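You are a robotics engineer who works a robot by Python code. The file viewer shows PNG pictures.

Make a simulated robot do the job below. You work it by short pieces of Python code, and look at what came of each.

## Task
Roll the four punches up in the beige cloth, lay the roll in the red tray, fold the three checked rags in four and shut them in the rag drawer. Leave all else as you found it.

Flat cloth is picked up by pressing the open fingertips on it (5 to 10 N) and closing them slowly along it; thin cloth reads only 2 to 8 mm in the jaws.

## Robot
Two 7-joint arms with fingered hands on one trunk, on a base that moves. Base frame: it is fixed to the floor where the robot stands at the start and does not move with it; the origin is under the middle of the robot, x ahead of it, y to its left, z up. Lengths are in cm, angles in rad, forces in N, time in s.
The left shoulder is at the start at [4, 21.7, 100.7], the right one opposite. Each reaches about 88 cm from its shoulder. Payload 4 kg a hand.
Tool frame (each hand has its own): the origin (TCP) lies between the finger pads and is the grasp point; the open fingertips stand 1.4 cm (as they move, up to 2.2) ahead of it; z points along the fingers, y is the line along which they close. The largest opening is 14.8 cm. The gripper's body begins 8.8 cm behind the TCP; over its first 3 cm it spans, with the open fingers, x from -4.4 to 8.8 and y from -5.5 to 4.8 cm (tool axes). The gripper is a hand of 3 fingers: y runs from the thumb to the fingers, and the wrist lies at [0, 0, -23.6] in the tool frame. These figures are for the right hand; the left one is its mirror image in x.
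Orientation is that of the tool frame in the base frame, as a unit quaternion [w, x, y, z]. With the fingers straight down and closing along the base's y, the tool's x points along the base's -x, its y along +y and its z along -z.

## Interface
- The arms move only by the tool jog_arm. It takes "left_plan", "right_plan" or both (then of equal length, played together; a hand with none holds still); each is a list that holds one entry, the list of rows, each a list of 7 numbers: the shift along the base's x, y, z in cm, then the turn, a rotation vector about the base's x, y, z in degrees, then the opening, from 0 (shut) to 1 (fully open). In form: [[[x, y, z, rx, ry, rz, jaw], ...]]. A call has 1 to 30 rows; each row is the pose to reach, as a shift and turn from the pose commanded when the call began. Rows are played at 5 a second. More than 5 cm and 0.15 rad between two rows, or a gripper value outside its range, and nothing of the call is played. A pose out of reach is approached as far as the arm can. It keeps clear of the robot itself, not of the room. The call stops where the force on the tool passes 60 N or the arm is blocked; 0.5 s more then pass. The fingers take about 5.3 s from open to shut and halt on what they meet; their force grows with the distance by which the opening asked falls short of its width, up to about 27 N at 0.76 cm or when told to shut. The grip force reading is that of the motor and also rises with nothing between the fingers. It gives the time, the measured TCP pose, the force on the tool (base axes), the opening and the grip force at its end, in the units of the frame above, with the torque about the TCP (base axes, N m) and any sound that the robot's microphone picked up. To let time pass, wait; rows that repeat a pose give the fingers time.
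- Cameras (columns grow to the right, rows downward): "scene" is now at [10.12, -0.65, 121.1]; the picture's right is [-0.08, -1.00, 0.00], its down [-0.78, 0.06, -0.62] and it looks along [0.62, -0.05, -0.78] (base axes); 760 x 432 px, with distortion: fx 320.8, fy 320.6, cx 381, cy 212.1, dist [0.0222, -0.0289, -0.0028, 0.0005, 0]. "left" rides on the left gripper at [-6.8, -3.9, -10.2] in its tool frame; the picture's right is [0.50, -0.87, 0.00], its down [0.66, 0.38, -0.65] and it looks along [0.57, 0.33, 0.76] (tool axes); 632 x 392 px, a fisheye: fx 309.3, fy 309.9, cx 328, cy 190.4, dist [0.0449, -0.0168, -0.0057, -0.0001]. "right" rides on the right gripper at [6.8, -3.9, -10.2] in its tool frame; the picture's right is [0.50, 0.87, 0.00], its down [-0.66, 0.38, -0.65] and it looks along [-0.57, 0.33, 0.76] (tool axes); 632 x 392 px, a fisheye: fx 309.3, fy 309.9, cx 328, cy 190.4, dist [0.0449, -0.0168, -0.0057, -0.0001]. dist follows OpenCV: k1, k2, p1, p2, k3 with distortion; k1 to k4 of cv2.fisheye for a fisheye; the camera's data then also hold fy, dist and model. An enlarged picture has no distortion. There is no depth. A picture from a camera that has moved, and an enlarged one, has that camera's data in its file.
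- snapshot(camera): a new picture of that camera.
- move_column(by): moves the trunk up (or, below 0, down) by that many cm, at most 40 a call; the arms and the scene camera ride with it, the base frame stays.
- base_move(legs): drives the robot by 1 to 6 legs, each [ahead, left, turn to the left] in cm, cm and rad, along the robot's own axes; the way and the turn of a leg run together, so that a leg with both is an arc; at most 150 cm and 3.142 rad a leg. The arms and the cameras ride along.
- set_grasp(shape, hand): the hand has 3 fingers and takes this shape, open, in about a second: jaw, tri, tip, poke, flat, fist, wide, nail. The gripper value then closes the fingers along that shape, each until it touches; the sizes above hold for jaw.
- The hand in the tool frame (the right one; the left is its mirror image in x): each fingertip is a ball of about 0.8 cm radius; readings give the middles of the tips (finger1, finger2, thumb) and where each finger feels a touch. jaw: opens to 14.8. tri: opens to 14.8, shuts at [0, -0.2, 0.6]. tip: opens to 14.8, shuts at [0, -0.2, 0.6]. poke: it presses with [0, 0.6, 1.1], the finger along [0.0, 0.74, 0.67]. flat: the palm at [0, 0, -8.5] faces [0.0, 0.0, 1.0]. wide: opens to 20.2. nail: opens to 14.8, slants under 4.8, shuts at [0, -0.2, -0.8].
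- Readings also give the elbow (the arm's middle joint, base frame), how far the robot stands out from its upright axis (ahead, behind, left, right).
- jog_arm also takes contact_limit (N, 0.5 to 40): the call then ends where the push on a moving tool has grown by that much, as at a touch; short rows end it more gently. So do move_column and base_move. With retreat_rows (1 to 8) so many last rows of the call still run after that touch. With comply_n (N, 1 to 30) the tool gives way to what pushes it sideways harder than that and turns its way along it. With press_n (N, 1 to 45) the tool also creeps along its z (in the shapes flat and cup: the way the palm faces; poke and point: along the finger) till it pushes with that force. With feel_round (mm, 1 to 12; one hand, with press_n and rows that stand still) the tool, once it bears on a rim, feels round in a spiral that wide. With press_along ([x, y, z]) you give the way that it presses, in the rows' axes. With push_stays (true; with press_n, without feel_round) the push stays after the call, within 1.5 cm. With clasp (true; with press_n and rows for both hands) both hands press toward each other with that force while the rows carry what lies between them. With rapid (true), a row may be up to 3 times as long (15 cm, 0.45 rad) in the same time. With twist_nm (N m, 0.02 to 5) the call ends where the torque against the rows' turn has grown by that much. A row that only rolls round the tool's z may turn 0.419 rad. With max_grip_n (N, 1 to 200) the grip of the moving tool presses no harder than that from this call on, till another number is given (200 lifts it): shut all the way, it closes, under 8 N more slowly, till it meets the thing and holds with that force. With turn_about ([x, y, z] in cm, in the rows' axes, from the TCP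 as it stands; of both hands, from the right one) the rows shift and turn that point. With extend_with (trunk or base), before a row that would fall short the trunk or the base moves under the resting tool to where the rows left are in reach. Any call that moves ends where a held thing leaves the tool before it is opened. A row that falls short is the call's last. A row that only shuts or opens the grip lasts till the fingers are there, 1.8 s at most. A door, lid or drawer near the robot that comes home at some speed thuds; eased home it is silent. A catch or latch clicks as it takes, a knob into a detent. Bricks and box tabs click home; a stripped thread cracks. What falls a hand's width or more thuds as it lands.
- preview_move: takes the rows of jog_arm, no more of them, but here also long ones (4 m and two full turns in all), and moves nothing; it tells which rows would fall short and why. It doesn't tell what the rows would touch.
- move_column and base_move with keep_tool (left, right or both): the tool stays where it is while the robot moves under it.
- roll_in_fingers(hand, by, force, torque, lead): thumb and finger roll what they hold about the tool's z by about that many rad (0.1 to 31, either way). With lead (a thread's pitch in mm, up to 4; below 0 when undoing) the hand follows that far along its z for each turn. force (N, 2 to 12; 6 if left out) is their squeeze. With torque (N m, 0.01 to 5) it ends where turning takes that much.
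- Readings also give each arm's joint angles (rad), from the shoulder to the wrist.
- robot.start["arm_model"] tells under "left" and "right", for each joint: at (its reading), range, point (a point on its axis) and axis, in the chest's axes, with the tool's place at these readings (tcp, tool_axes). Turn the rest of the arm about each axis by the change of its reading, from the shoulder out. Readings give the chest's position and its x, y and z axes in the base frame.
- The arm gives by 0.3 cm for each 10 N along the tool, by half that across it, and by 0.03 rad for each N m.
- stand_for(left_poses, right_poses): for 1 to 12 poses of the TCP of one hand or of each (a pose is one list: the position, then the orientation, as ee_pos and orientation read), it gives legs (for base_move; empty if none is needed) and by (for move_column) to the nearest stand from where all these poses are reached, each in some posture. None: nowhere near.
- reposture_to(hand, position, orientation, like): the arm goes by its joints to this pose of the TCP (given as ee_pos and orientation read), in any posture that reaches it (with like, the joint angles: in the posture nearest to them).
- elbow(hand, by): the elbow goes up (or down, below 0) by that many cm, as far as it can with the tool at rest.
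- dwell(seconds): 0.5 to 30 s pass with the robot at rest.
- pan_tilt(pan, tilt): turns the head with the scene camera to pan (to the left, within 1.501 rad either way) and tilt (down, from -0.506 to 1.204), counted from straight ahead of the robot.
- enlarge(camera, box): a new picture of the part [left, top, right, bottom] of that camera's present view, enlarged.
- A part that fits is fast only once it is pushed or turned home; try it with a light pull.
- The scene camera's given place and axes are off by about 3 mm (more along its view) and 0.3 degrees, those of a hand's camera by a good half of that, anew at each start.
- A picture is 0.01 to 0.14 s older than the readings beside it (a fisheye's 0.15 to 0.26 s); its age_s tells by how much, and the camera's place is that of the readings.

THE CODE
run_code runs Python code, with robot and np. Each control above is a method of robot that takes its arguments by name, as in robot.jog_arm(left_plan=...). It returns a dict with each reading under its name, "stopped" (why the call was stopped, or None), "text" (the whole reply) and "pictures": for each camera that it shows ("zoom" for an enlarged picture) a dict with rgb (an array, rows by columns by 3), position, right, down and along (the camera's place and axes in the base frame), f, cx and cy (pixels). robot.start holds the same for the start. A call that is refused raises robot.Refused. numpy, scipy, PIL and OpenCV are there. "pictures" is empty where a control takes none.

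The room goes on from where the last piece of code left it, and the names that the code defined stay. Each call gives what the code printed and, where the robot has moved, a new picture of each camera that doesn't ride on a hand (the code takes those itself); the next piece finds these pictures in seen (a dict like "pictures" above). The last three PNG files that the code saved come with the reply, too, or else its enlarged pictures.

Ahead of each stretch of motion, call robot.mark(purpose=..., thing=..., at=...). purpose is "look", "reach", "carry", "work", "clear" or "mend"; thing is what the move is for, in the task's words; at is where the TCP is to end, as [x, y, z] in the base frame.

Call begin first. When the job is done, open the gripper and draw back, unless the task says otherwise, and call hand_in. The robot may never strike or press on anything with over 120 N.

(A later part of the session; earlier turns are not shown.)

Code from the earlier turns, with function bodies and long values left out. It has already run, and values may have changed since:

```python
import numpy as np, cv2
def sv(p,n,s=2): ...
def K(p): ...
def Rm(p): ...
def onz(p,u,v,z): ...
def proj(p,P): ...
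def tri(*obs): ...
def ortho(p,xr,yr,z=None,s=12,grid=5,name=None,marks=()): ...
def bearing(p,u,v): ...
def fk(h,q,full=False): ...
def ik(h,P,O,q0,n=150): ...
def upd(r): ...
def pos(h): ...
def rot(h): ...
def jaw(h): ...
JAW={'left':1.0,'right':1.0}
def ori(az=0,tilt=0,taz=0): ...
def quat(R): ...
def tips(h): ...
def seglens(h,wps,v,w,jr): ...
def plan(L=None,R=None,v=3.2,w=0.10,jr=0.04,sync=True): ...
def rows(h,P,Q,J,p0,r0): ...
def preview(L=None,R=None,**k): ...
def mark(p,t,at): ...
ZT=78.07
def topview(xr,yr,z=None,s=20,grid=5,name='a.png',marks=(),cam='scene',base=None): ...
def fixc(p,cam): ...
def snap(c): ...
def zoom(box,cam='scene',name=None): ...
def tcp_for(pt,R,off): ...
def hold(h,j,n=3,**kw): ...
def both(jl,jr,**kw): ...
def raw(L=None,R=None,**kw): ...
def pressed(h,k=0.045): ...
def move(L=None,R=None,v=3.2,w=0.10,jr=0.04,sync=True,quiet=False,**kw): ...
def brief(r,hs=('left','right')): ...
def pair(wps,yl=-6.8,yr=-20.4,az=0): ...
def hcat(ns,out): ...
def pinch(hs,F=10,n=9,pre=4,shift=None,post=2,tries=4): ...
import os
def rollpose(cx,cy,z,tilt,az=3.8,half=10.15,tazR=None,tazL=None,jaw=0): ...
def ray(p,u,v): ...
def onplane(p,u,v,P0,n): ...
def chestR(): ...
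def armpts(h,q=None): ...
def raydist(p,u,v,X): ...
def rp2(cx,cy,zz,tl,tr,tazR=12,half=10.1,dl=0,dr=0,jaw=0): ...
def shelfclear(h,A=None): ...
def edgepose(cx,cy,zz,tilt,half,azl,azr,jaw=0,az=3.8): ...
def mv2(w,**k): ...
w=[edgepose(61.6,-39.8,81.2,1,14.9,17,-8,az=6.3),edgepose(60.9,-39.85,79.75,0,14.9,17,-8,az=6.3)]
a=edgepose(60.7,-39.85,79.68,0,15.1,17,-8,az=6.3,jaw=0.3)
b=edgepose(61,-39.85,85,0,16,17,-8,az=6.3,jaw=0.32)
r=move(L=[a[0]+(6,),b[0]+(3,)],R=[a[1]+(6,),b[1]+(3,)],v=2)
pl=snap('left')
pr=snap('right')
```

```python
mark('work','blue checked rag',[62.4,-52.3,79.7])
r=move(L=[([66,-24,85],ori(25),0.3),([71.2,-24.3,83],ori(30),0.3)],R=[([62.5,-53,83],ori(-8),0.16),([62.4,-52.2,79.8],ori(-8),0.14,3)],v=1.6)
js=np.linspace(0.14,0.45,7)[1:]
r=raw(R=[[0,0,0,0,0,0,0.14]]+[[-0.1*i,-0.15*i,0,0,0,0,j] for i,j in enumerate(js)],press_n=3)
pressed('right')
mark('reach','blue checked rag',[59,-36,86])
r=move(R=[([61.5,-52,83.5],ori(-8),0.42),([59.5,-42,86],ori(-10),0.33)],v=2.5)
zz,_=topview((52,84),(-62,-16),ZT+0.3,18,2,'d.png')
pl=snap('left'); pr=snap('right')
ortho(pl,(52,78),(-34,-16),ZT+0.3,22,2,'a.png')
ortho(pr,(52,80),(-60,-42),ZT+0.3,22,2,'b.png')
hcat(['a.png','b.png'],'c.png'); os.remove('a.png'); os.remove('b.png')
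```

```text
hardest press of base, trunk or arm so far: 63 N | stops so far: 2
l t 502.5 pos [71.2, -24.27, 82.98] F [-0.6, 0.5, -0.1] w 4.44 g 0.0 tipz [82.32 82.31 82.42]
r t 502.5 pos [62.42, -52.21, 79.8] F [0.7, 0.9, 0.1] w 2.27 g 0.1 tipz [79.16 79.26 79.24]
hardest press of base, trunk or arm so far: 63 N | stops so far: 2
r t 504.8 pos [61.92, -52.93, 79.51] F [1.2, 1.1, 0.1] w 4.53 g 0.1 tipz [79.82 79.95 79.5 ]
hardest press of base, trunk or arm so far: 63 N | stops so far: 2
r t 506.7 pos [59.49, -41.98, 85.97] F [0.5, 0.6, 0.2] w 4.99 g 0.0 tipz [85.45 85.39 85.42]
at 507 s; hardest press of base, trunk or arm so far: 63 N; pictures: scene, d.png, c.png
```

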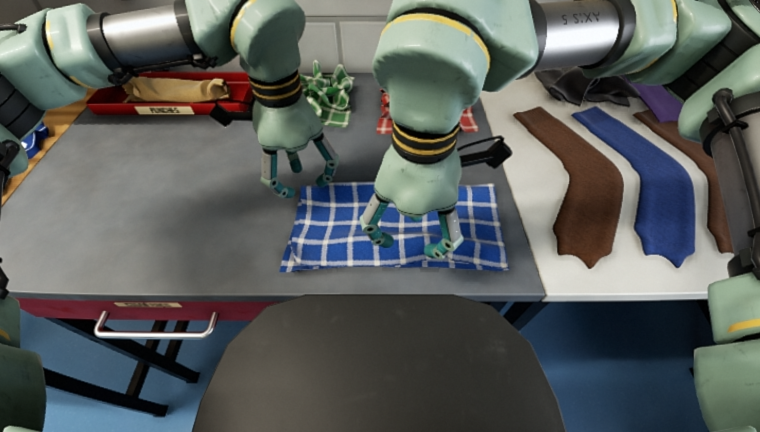

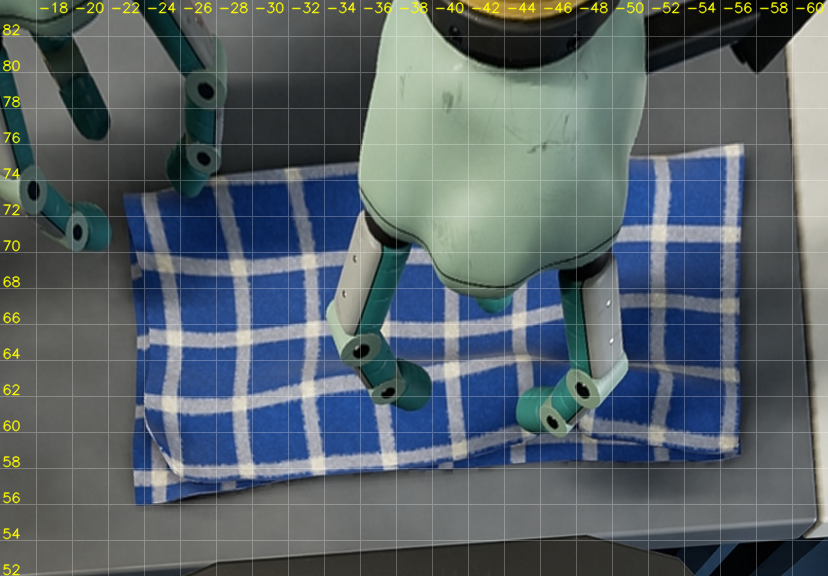

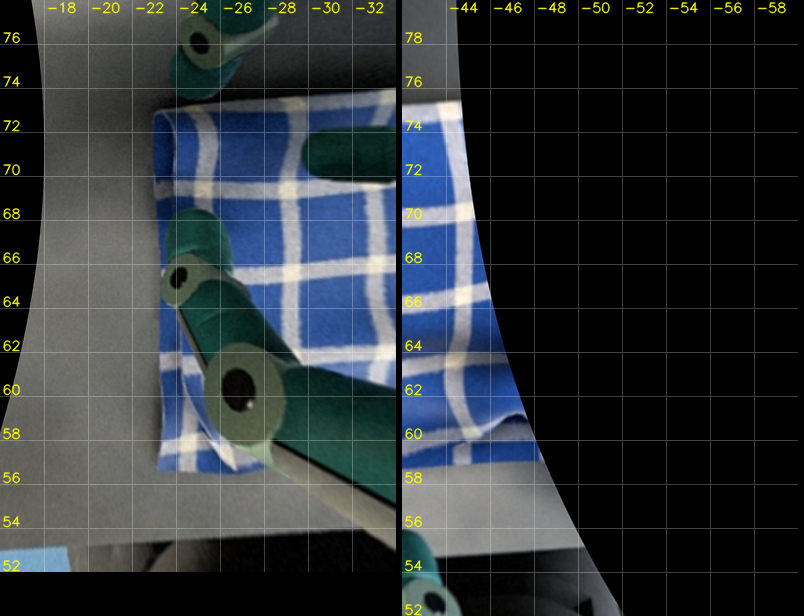

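```python
Lw=[([71.3,-25.3,81.8],ori(33),0.3,4),([71.3,-25.3,79.7],ori(33),0.3,3)]
Rw=[([59.0,-28,83.5],ori(-2,2,0),0.32,4),([59.1,-26.1,79.7],ori(0),0.32,3)]
r=preview(L=Lw,R=Rw)
assert 'every row is in reach' in r['text']
mark('reach','blue checked rag',[71.3,-25.3,79.7])
r=move(L=[([71.3,-25.0,83],ori(33),0.3),Lw[1]],R=[([58.9,-27.5,84],ori(-2,2,0),0.32),Rw[1]],v=2.2)
print(armpts('left')[3:6].round(1),armpts('right')[3:6].round(1))
```

```text
8 rows: every row is in reach
left fingertips at the last pose, as now bent (base frame): [[68.7, -24.0, 79.1], [71.5, -28.4, 79.1], [73.9, -23.7, 79.1]]
right fingertips at the last pose, as now bent (base frame): [[57.5, -28.9, 79.1], [57.5, -23.3, 79.2], [62.4, -26.1, 79.1]]
hardest press of base, trunk or arm so far: 63 N | stops so far: 2
l t 509.9 pos [71.38, -25.34, 79.77] F [0.0, 0.7, 1.0] w 4.44 g 0.1 tipz [79.09 79.1  79.21]
r t 509.9 pos [59.06, -26.04, 79.74] F [0.9, 1.0, 0.8] w 4.93 g 0.1 tipz [79.1  79.12 79.16]
[[ 59.5   0.2 103. ]
 [ 65.   -7.3 103.3]
 [ 70.8 -25.3 103.6]] [[ 66.4 -52.9 104.7]
 [ 65.7 -43.6 104.6]
 [ 58.5 -26.1 103.5]]
at 510 s; hardest press of base, trunk or arm so far: 63 N; pictures: scene
```

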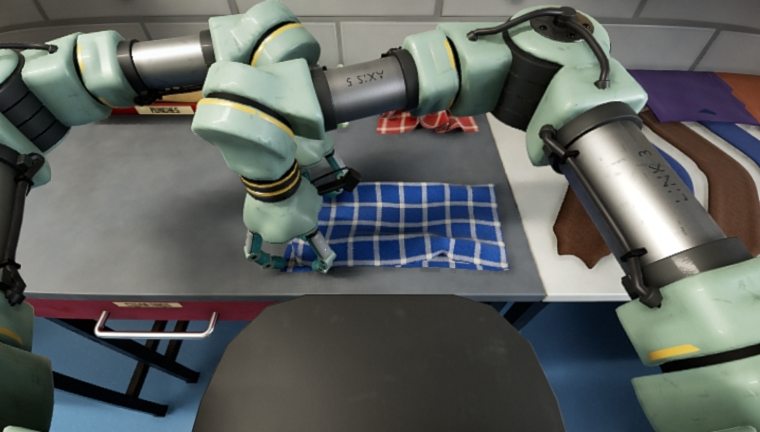

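```python
mark('work','blue checked rag',[71.3,-25.3,79.3])
r=pinch(['left','right'],n=10)
pl=snap('left'); pr=snap('right')
sv(pl,'l.png',1.5); sv(pr,'r.png',1.5)
```

```text
left_touch: [-, -, [-0.13, -1.2, 1.21]] | hardest press of base, trunk or arm so far: 63 N | stops so far: 2
l t 516.1 pos [71.37, -25.4, 79.28] F [-1.7, -0.2, 9.8] w 1.96 g 26.8 tipz [79.14 79.02 79.07]
r t 516.1 pos [59.19, -26.04, 79.2] F [5.0, 0.6, 10.0] w 1.76 g 27.4 tipz [79.21 78.96 79.12]
left [[-0.86, 0.46, 0.13], [0.84, 0.49, 0.26], [-0.03, -1.24, 0.22]]
right [[0.64, 0.01, -0.02], [-0.9, 0.23, 0.25], [0.0, -0.79, 0.08]]
at 516 s; hardest press of base, trunk or arm so far: 63 N; pictures: scene, l.png, r.png
```

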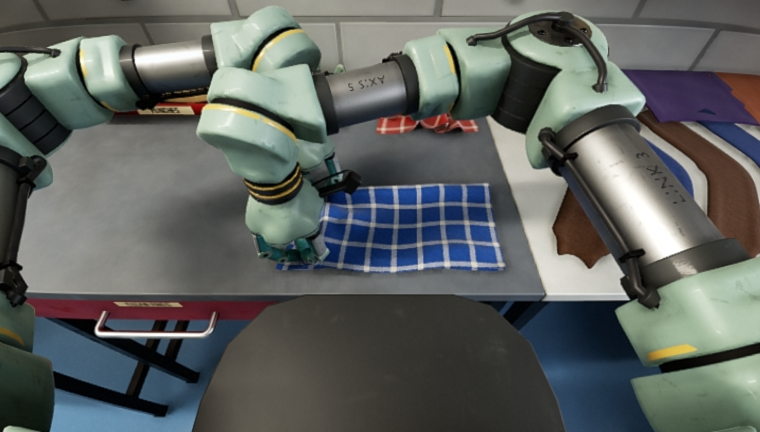

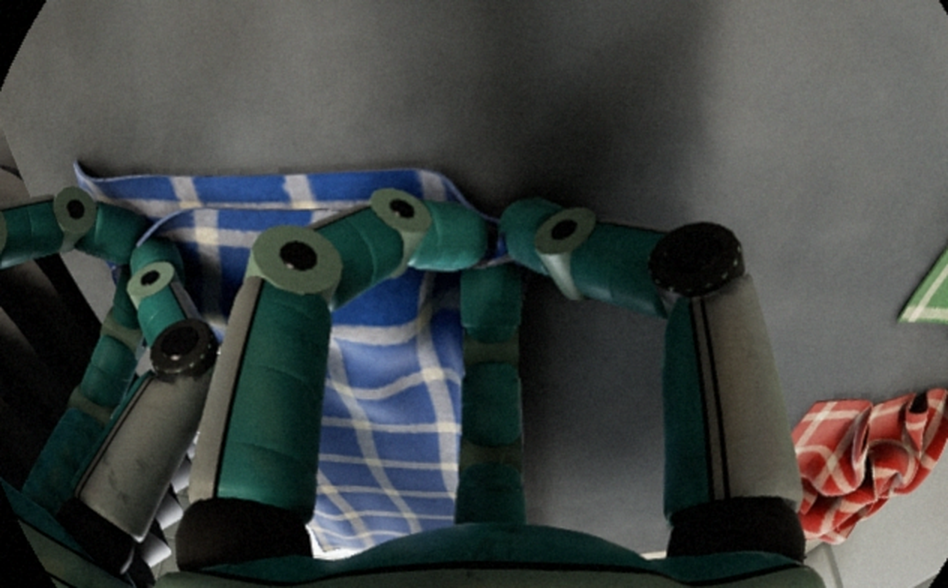

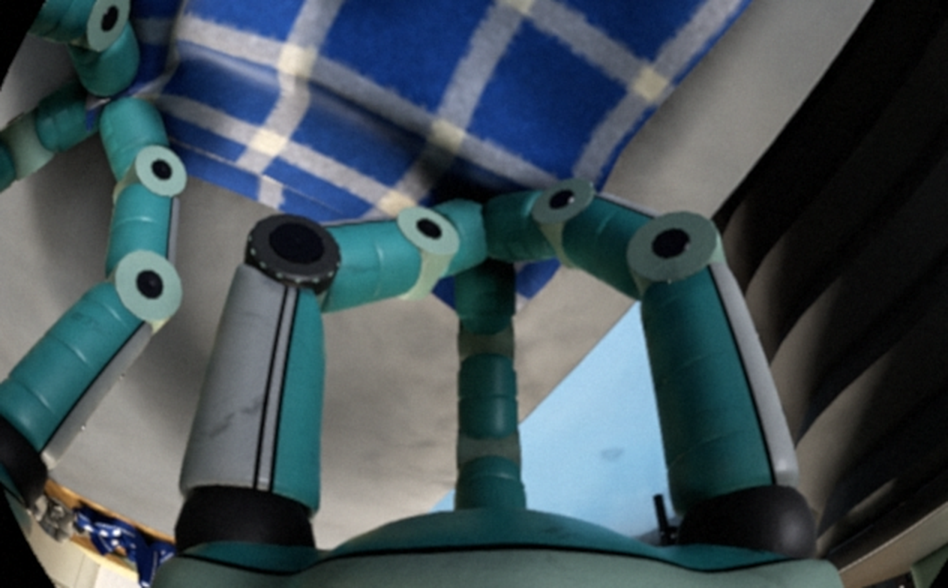

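```python
mark('work','blue checked rag',[71.3,-26.3,83.5])
r=move(L=[([71.3,-26.2,83.5],ori(33),0)],R=[([59.3,-26.9,83.5],ori(0),0)],v=1.2)
pl=snap('left'); pr=snap('right')
sv(pl,'l.png',1.5); sv(pr,'r.png',1.5)
z=zoom([230,170,520,300],name='z.png')
```

```text
hardest press of base, trunk or arm so far: 63 N | stops so far: 2
l t 517.4 pos [71.29, -26.13, 83.46] F [-0.7, 0.1, -0.2] w 1.83 g 27.4 tipz [83.48 83.35 83.17]
r t 517.4 pos [59.2, -26.97, 83.55] F [1.5, 1.1, -0.2] w 1.54 g 27.1 tipz [83.43 83.3  83.38]
at 517 s; hardest press of base, trunk or arm so far: 63 N; pictures: scene, l.png, r.png, z.png
```

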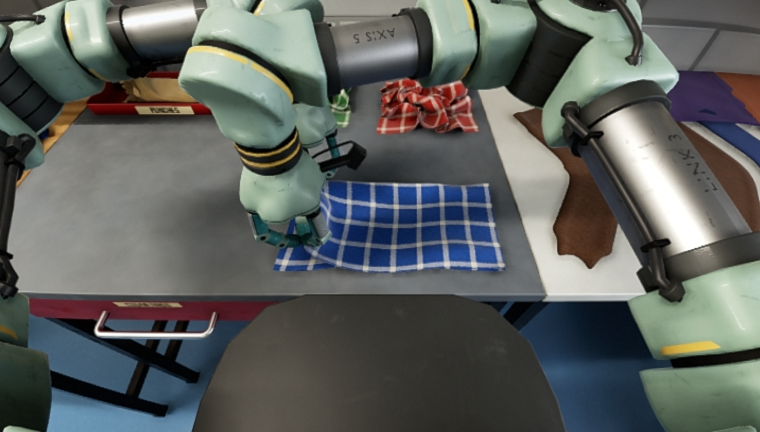

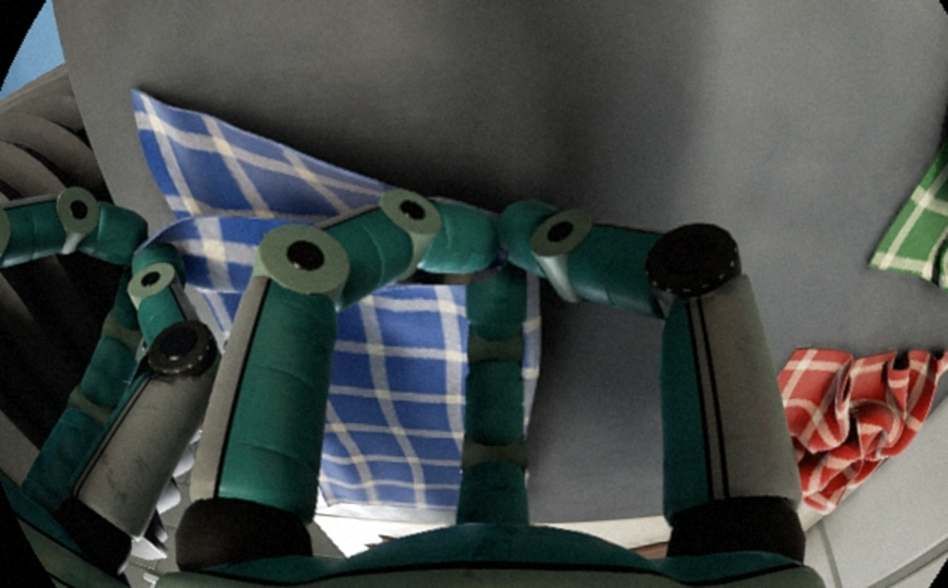

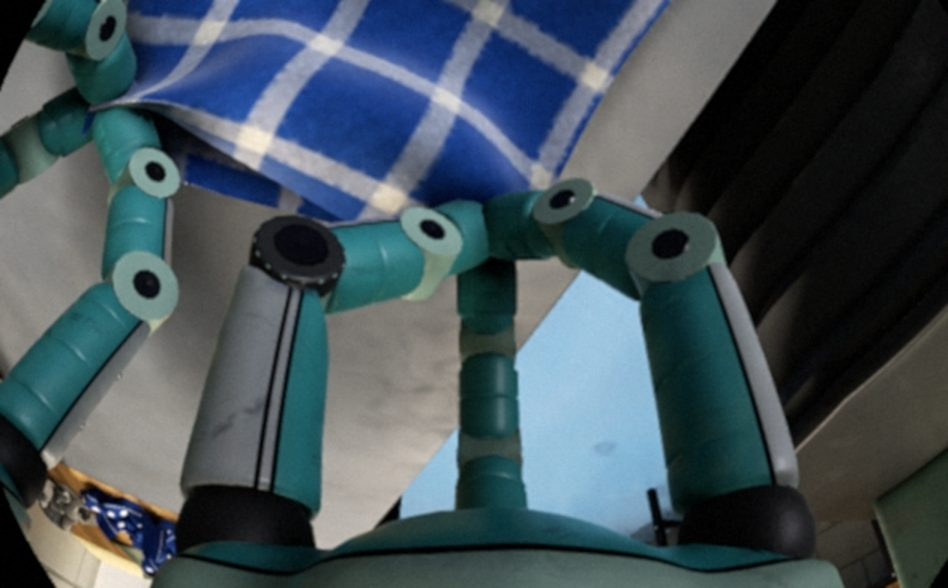

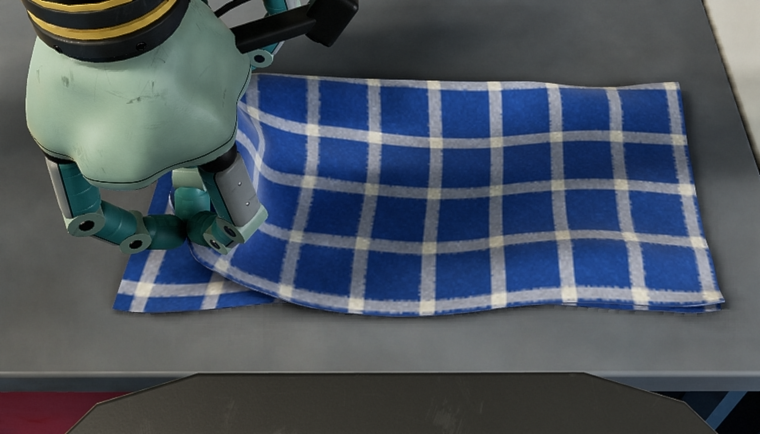

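```python
mark('mend','blue checked rag',[59.9,-26.3,80.2])
r=move(L=[([71.4,-25.3,80.6],ori(33,-22,0),0)],R=[([59.9,-26.3,80.1],ori(15),0)],v=1.2,quiet=True)
JAW['right']=0.1
r=move(R=[([59.9,-26.3,80.5],ori(18),0.4,8)],v=1.2)
pl=snap('left'); pr=snap('right')
sv(pl,'l.png',1.5)
tr=[tuple(t[:2]) for t in tips('right')];print(tr)
zl=zoom([10,60,250,260],'left')
ortho(zl,(52,68),(-34,-18),ZT+0.2,35,2,'a.png',tr);
topview((52,68),(-34,-18),ZT+0.2,35,2,'b.png',tr);
hcat(['a.png','b.png'],'c.png'); os.remove('a.png'); os.remove('b.png')
```

```text
hardest press of base, trunk or arm so far: 63 N | stops so far: 2
r t 520.8 pos [59.95, -26.28, 80.45] F [1.2, 0.7, 0.8] w 5.85 g 0.0 tipz [79.87 79.79 79.81]
[(np.float64(59.10502600192726), np.float64(-29.823277993974077)), (np.float64(57.172280524621534), np.float64(-23.78505019767869)), (np.float64(63.551030811058), np.float64(-25.196590060129147))]
at 521 s; hardest press of base, trunk or arm so far: 63 N; pictures: scene, l.png, c.png
```

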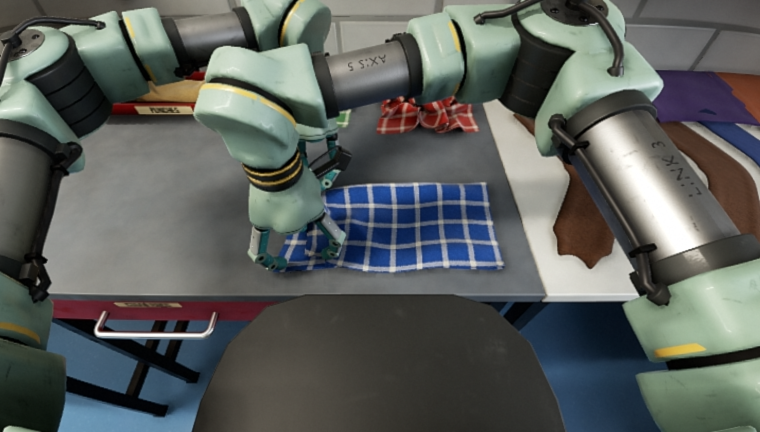

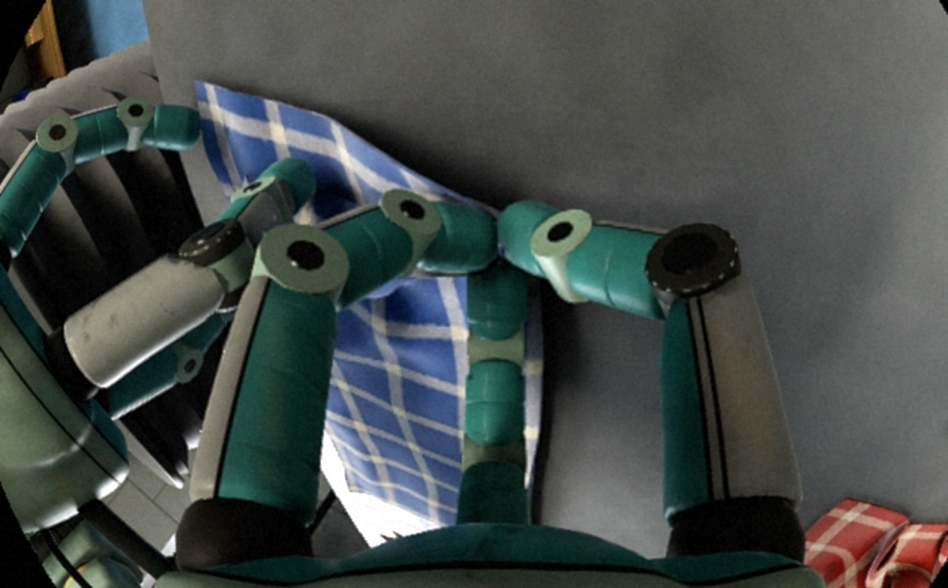

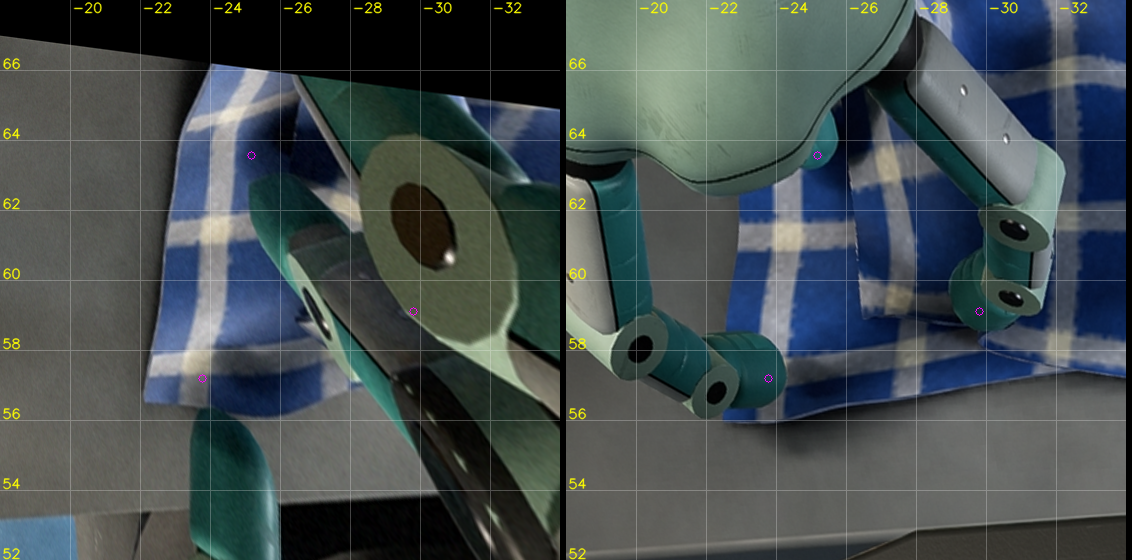

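```python
r=move(R=[([59.9,-25.9,79.7],ori(24),0.39,2)],v=1.2,quiet=True)
r=pinch(['right'],n=12)
mark('work','blue checked rag',[71.0,-26.6,84])
r=move(L=[([71.0,-26.3,84],ori(33,-18,0),0)],R=[([59.8,-26.9,84],ori(20,3,0),0)],v=1.2)
pl=snap('left'); pr=snap('right')
sv(pl,'l.png',1.5); sv(pr,'r.png',1.5)
z=zoom([230,170,520,300],name='z.png')
```

```text
hardest press of base, trunk or arm so far: 63 N | stops so far: 2
r t 528.4 pos [59.98, -25.78, 79.25] F [3.0, 0.5, 10.3] w 1.83 g 26.9 tipz [79.24 79.16 79.03]
right [[0.47, 0.41, 0.01], [-0.59, 0.51, 0.09], [-0.01, -1.06, 0.22]]
hardest press of base, trunk or arm so far: 63 N | stops so far: 2
l t 529.9 pos [71.02, -26.28, 83.96] F [-0.8, 0.3, 0.5] w 1.83 g 27.3 tipz [84.15 83.77 83.42]
r t 529.9 pos [59.74, -26.95, 84.07] F [1.0, 0.9, 0.2] w 1.76 g 26.8 tipz [83.96 83.93 83.9 ]
at 531 s; hardest press of base, trunk or arm so far: 63 N; pictures: scene, l.png, r.png, z.png
```

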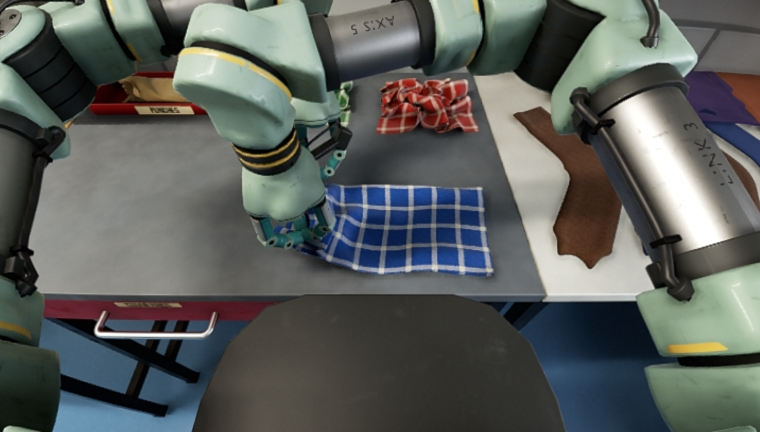

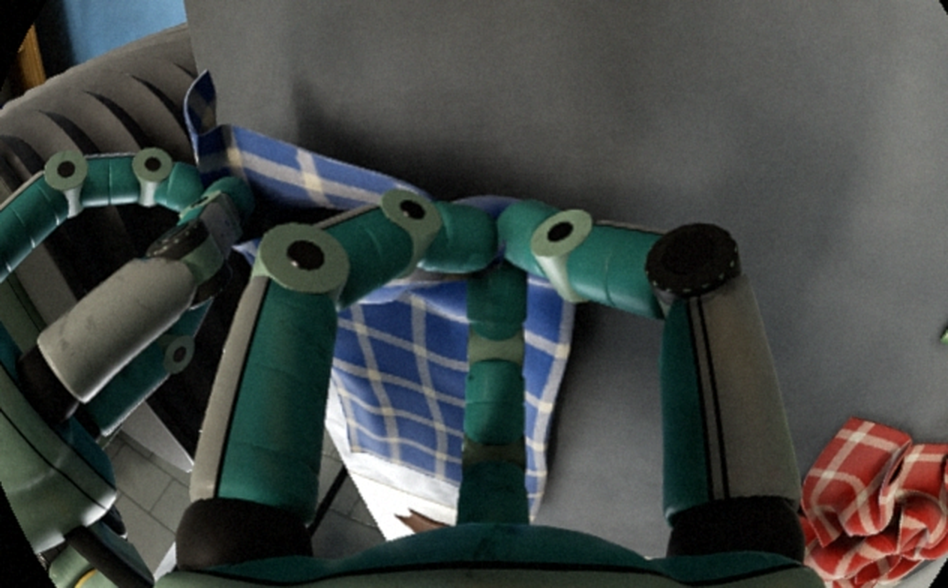

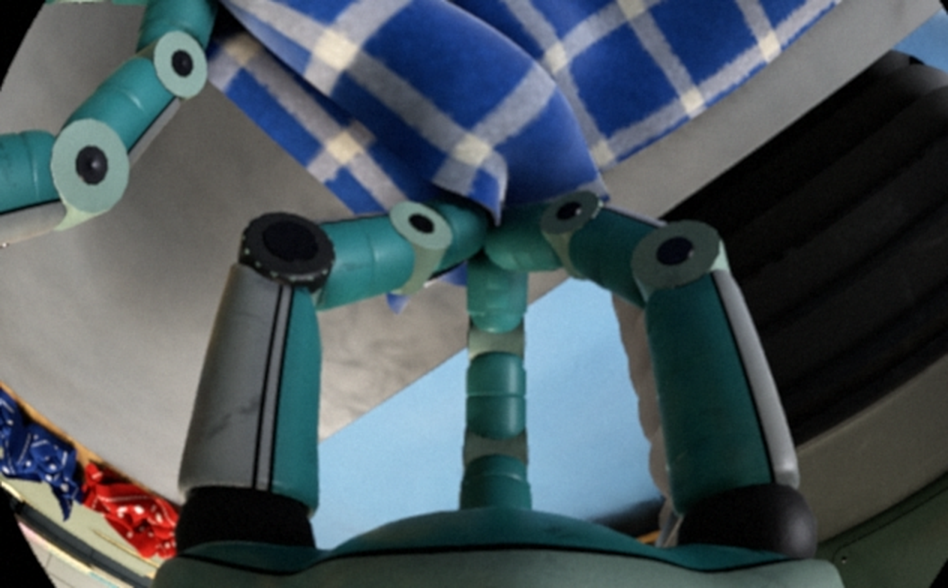

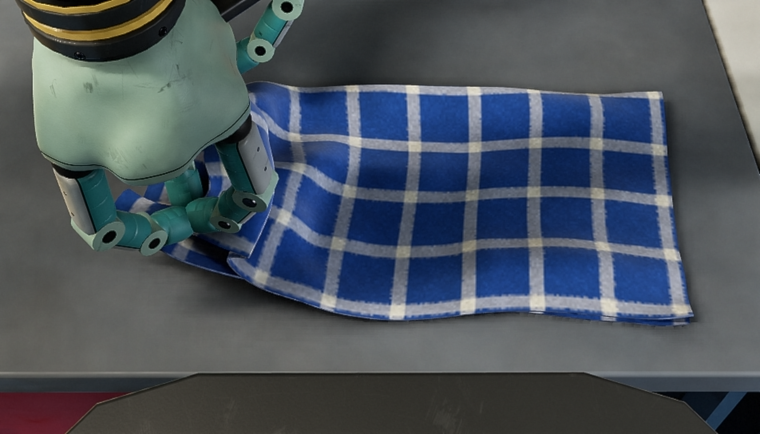

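```python
zr=zoom([250,70,410,220],'right','zr.png')
zz,_=topview((52,80),(-62,-16),ZT+0.3,18,2,'d.png')
```

```text
at 534 s; hardest press of base, trunk or arm so far: 63 N; pictures: zr.png, d.png
```

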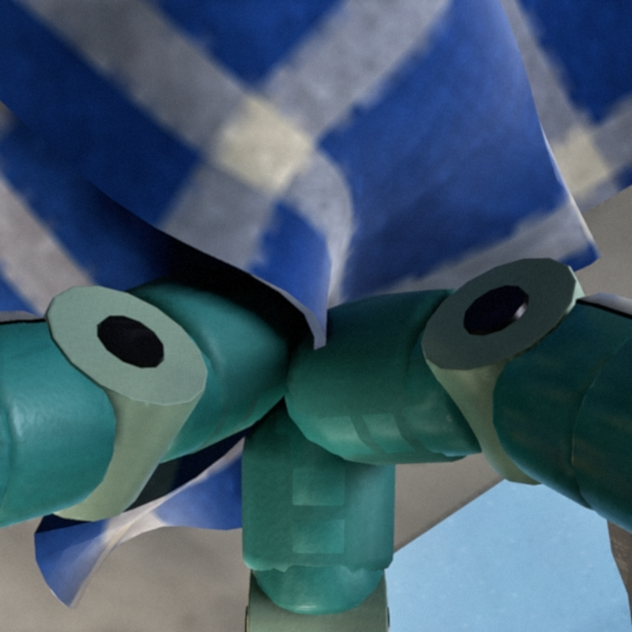

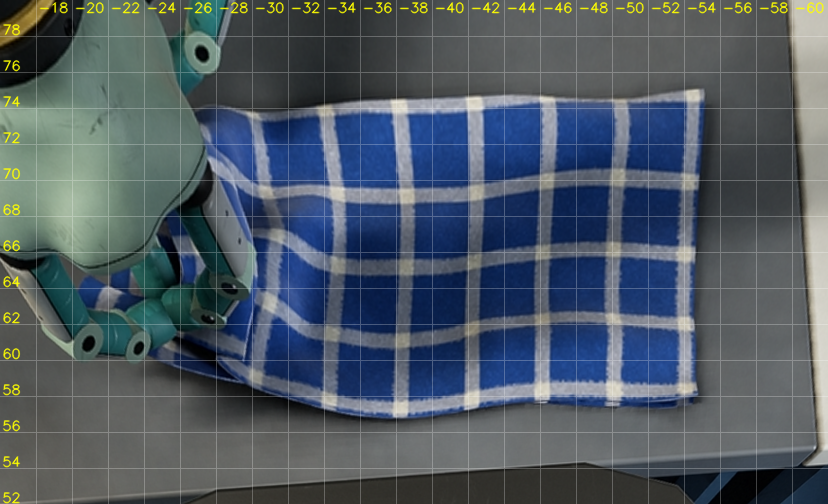

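```python
mark('mend','blue checked rag',[59.6,-24.5,84])
r=move(L=[([71.4,-25.2,80.6],ori(33,-22,0),0)],R=[([59.6,-25.3,79.75],ori(24),0)],v=1.3,quiet=True)
JAW['right']=0.1
r=move(R=[([59.3,-24.6,79.7],ori(24),0.2,3),([58.4,-23.2,79.75],ori(24),0.24,3),([58.5,-23.5,84],ori(20),0.32,3)],v=1.5)
pl=snap('left'); pr=snap('right')
sv(pr,'r.png',1.5)
zl=zoom([10,20,300,260],'left'); zr=zoom([180,0,480,220],'right')
ortho(zr,(52,70),(-36,-18),ZT+0.3,30,2,'a.png');
topview((52,70),(-36,-18),ZT+0.3,30,2,'b.png');
hcat(['a.png','b.png'],'c.png'); os.remove('a.png'); os.remove('b.png')
```

```text
hardest press of base, trunk or arm so far: 63 N | stops so far: 2
r t 537.3 pos [58.43, -23.55, 83.97] F [0.7, 0.7, -0.4] w 4.82 g 0.1 tipz [83.42 83.34 83.31]
at 537 s; hardest press of base, trunk or arm so far: 63 N; pictures: scene, r.png, c.png
```

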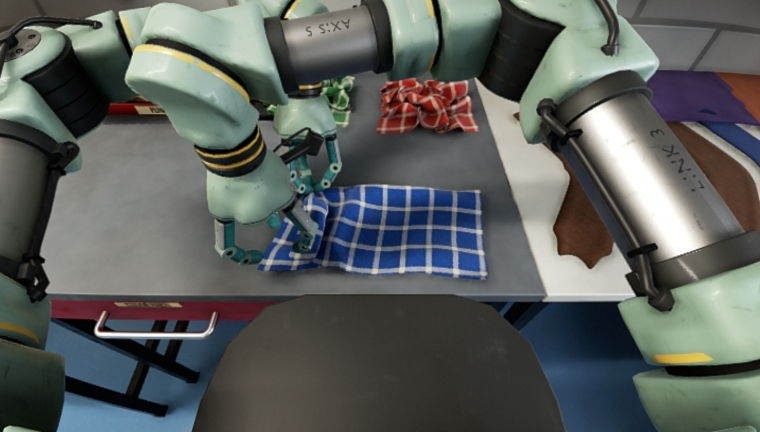

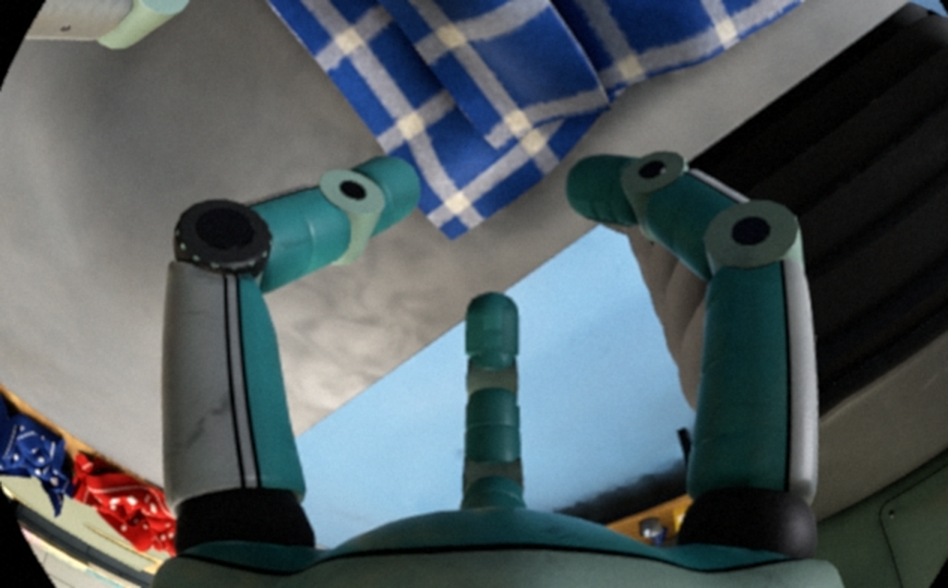

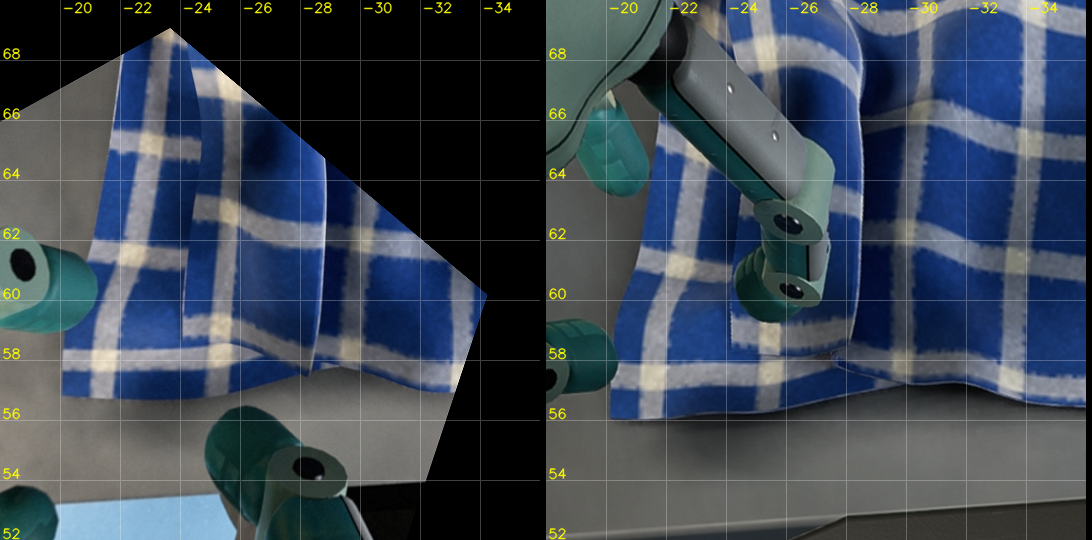

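```python
mark('reach','blue checked rag',[61.5,-26,79.8])
r=move(R=[([61.3,-25.9,82.2],ori(-26),0.28),([61.5,-26.0,79.8],ori(-30),0.28,3)],v=1.5,w=0.14)
mark('work','blue checked rag',[61.2,-24,79.3])
r=pinch(['right'],n=10,shift={'right':[-0.2,2.0,0]})
r=move(L=[([71.2,-26.2,84],ori(33,-20,0),0)],R=[([60.6,-25.2,84],ori(-28,5,0),0)],v=1.3)
pl=snap('left'); pr=snap('right')
sv(pl,'l.png',1.5); sv(pr,'r.png',1.5)
zz,_=topview((52,80),(-62,-16),ZT+0.3,18,2,'d.png')
```

```text
hardest press of base, trunk or arm so far: 63 N | stops so far: 2
r t 540.3 pos [61.55, -25.94, 79.86] F [0.5, 0.5, 1.0] w 4.16 g 0.1 tipz [79.33 79.22 79.23]
hardest press of base, trunk or arm so far: 63 N | stops so far: 2
r t 543.7 pos [61.42, -23.96, 79.3] F [3.1, 0.4, 9.1] w 1.34 g 27.1 tipz [79.22 79.12 79.07]
right [[0.48, 0.11, 0.08], [-0.64, 0.54, 0.18], [0.03, -0.77, 0.24]]
hardest press of base, trunk or arm so far: 63 N | stops so far: 2
l t 545.1 pos [71.26, -26.25, 83.99] F [-1.1, 0.7, 0.7] w 1.8 g 26.5 tipz [84.19 83.8  83.43]
r t 545.1 pos [60.5, -25.21, 84.0] F [1.7, -0.1, 0.0] w 1.34 g 26.9 tipz [83.89 83.84 83.81]
at 545 s; hardest press of base, trunk or arm so far: 63 N; pictures: scene, l.png, r.png, d.png
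```

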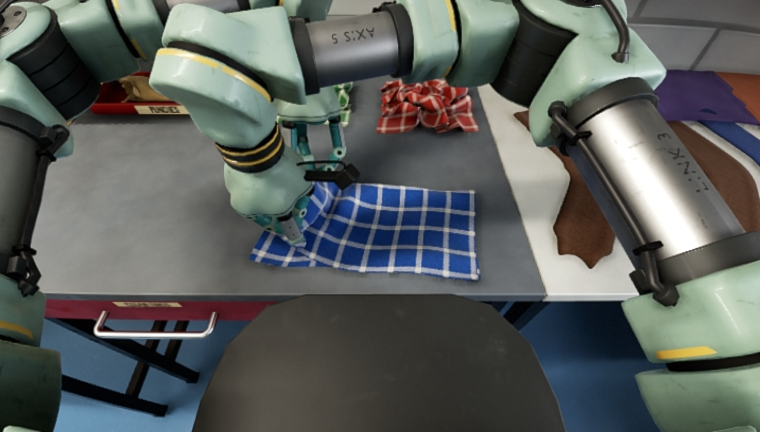

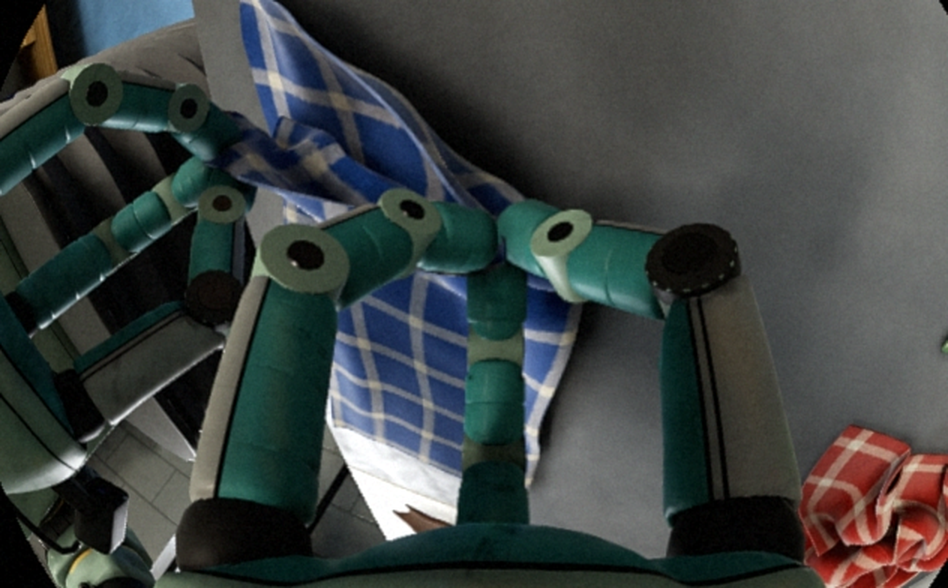

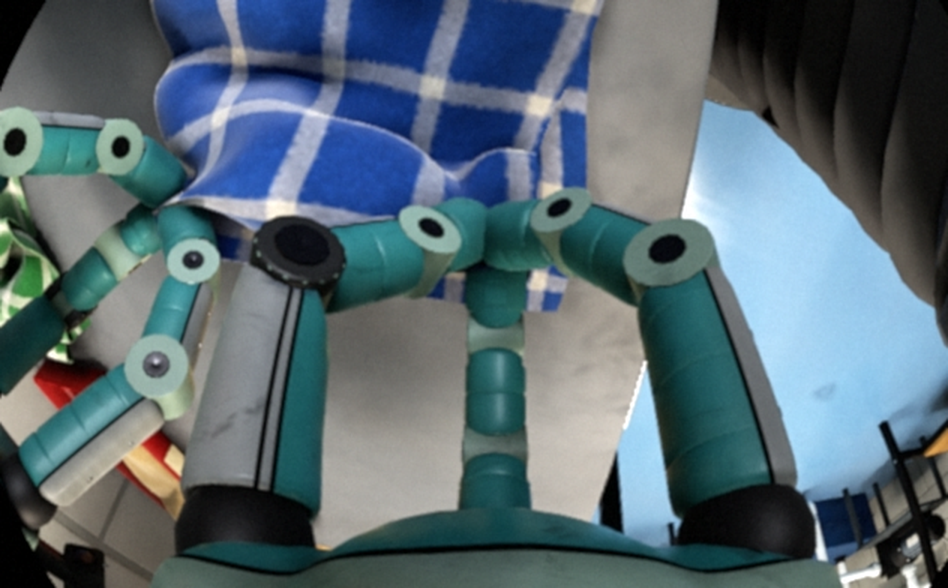

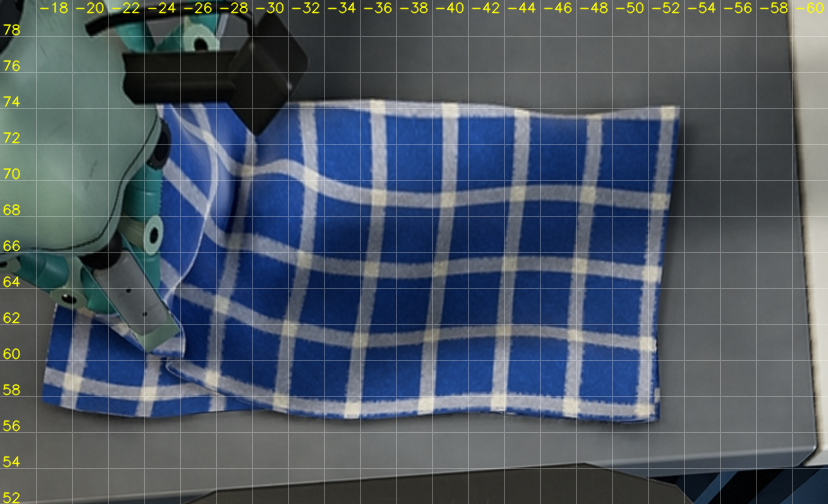

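```python
arc=[(-27.8,87.6),(-32,90.2),(-38,90.8),(-44,88.4),(-48.2,84)]
Lw=[([71.4,y-1.3,zz_],ori(33,-17,0),0) for y,zz_ in arc];Rw=[([60.2,y,zz_],ori(-28,7,0),0) for y,zz_ in arc]
r=preview(L=Lw,R=Rw); assert 'every row is in reach' in r['text']
mark('work','blue checked rag',[71.4,-49.5,84])
r=move(L=Lw,R=Rw,v=1.8)
print(shelfclear('left'),shelfclear('right'))
pl=snap('left'); pr=snap('right')
sv(pl,'l.png',1.5); sv(pr,'r.png',1.5)
zz,_=topview((52,80),(-62,-16),ZT+0.3,18,2,'d.png')
```

```text
9 rows: every row is in reach
left fingertips at the last pose, as now bent (base frame): [[70.9, -49.0, 84.2], [71.6, -50.3, 83.8], [72.2, -48.9, 83.5]]
right fingertips at the last pose, as now bent (base frame): [[59.9, -48.5, 84.0], [60.1, -47.5, 83.8], [60.9, -48.6, 83.9]]
hardest press of base, trunk or arm so far: 63 N | stops so far: 2
l t 549.0 pos [71.4, -49.7, 83.97] F [-3.2, 1.8, 1.2] w 1.8 g 26.9 tipz [84.14 83.79 83.46]
r t 549.0 pos [60.27, -48.35, 84.05] F [3.5, -0.1, 0.9] w 1.32 g 26.9 tipz [84.01 83.86 83.89]
[37.1, 5.5] [60.4, 12.4]
at 549 s; hardest press of base, trunk or arm so far: 63 N; pictures: scene, l.png, r.png, d.png
```

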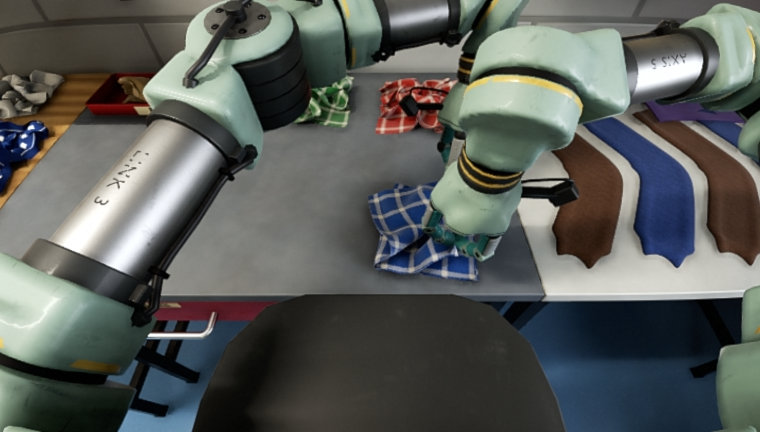

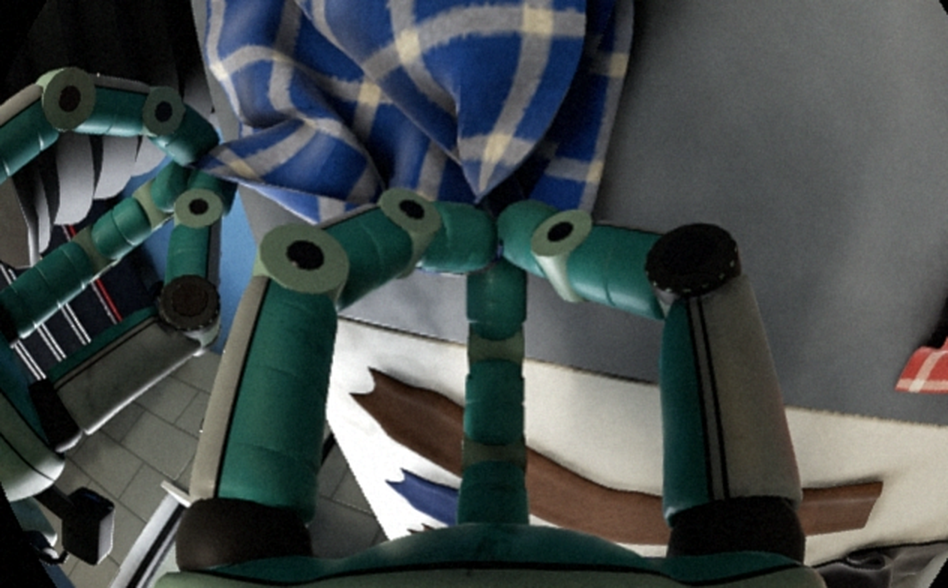

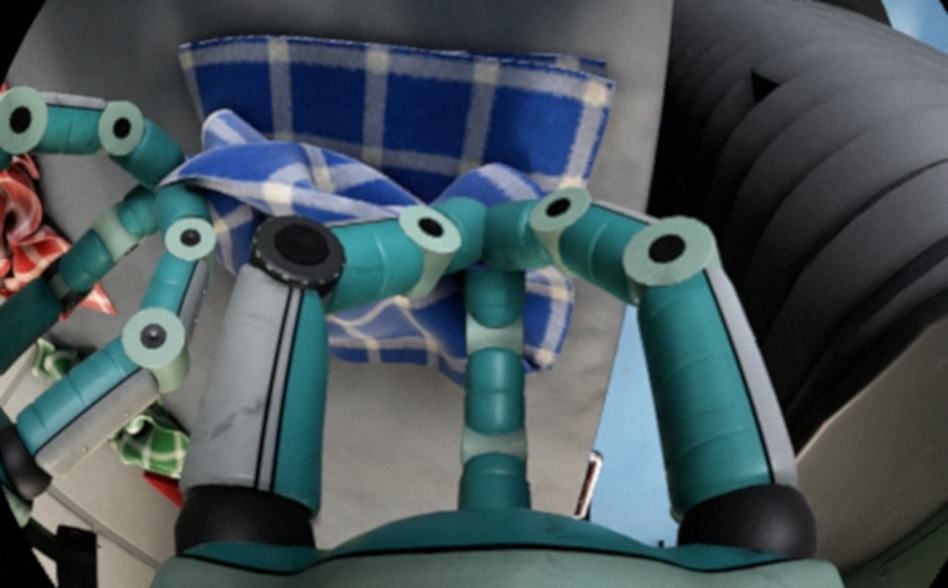

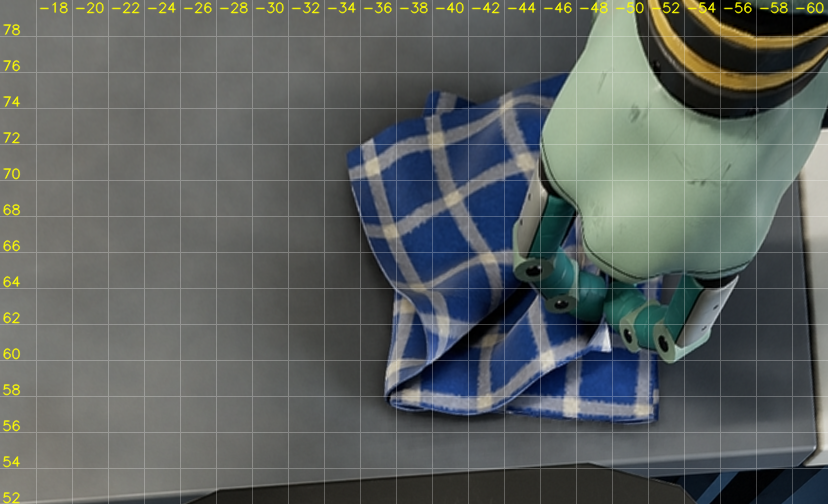

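```python
zl=zoom([120,0,460,160],'left','zl.png')
zr=zoom([90,10,430,270],'right','zr.png')
z=zoom([355,170,495,290],name='z.png')
```

```text
at 549 s; hardest press of base, trunk or arm so far: 63 N; pictures: zl.png, zr.png, z.png
```

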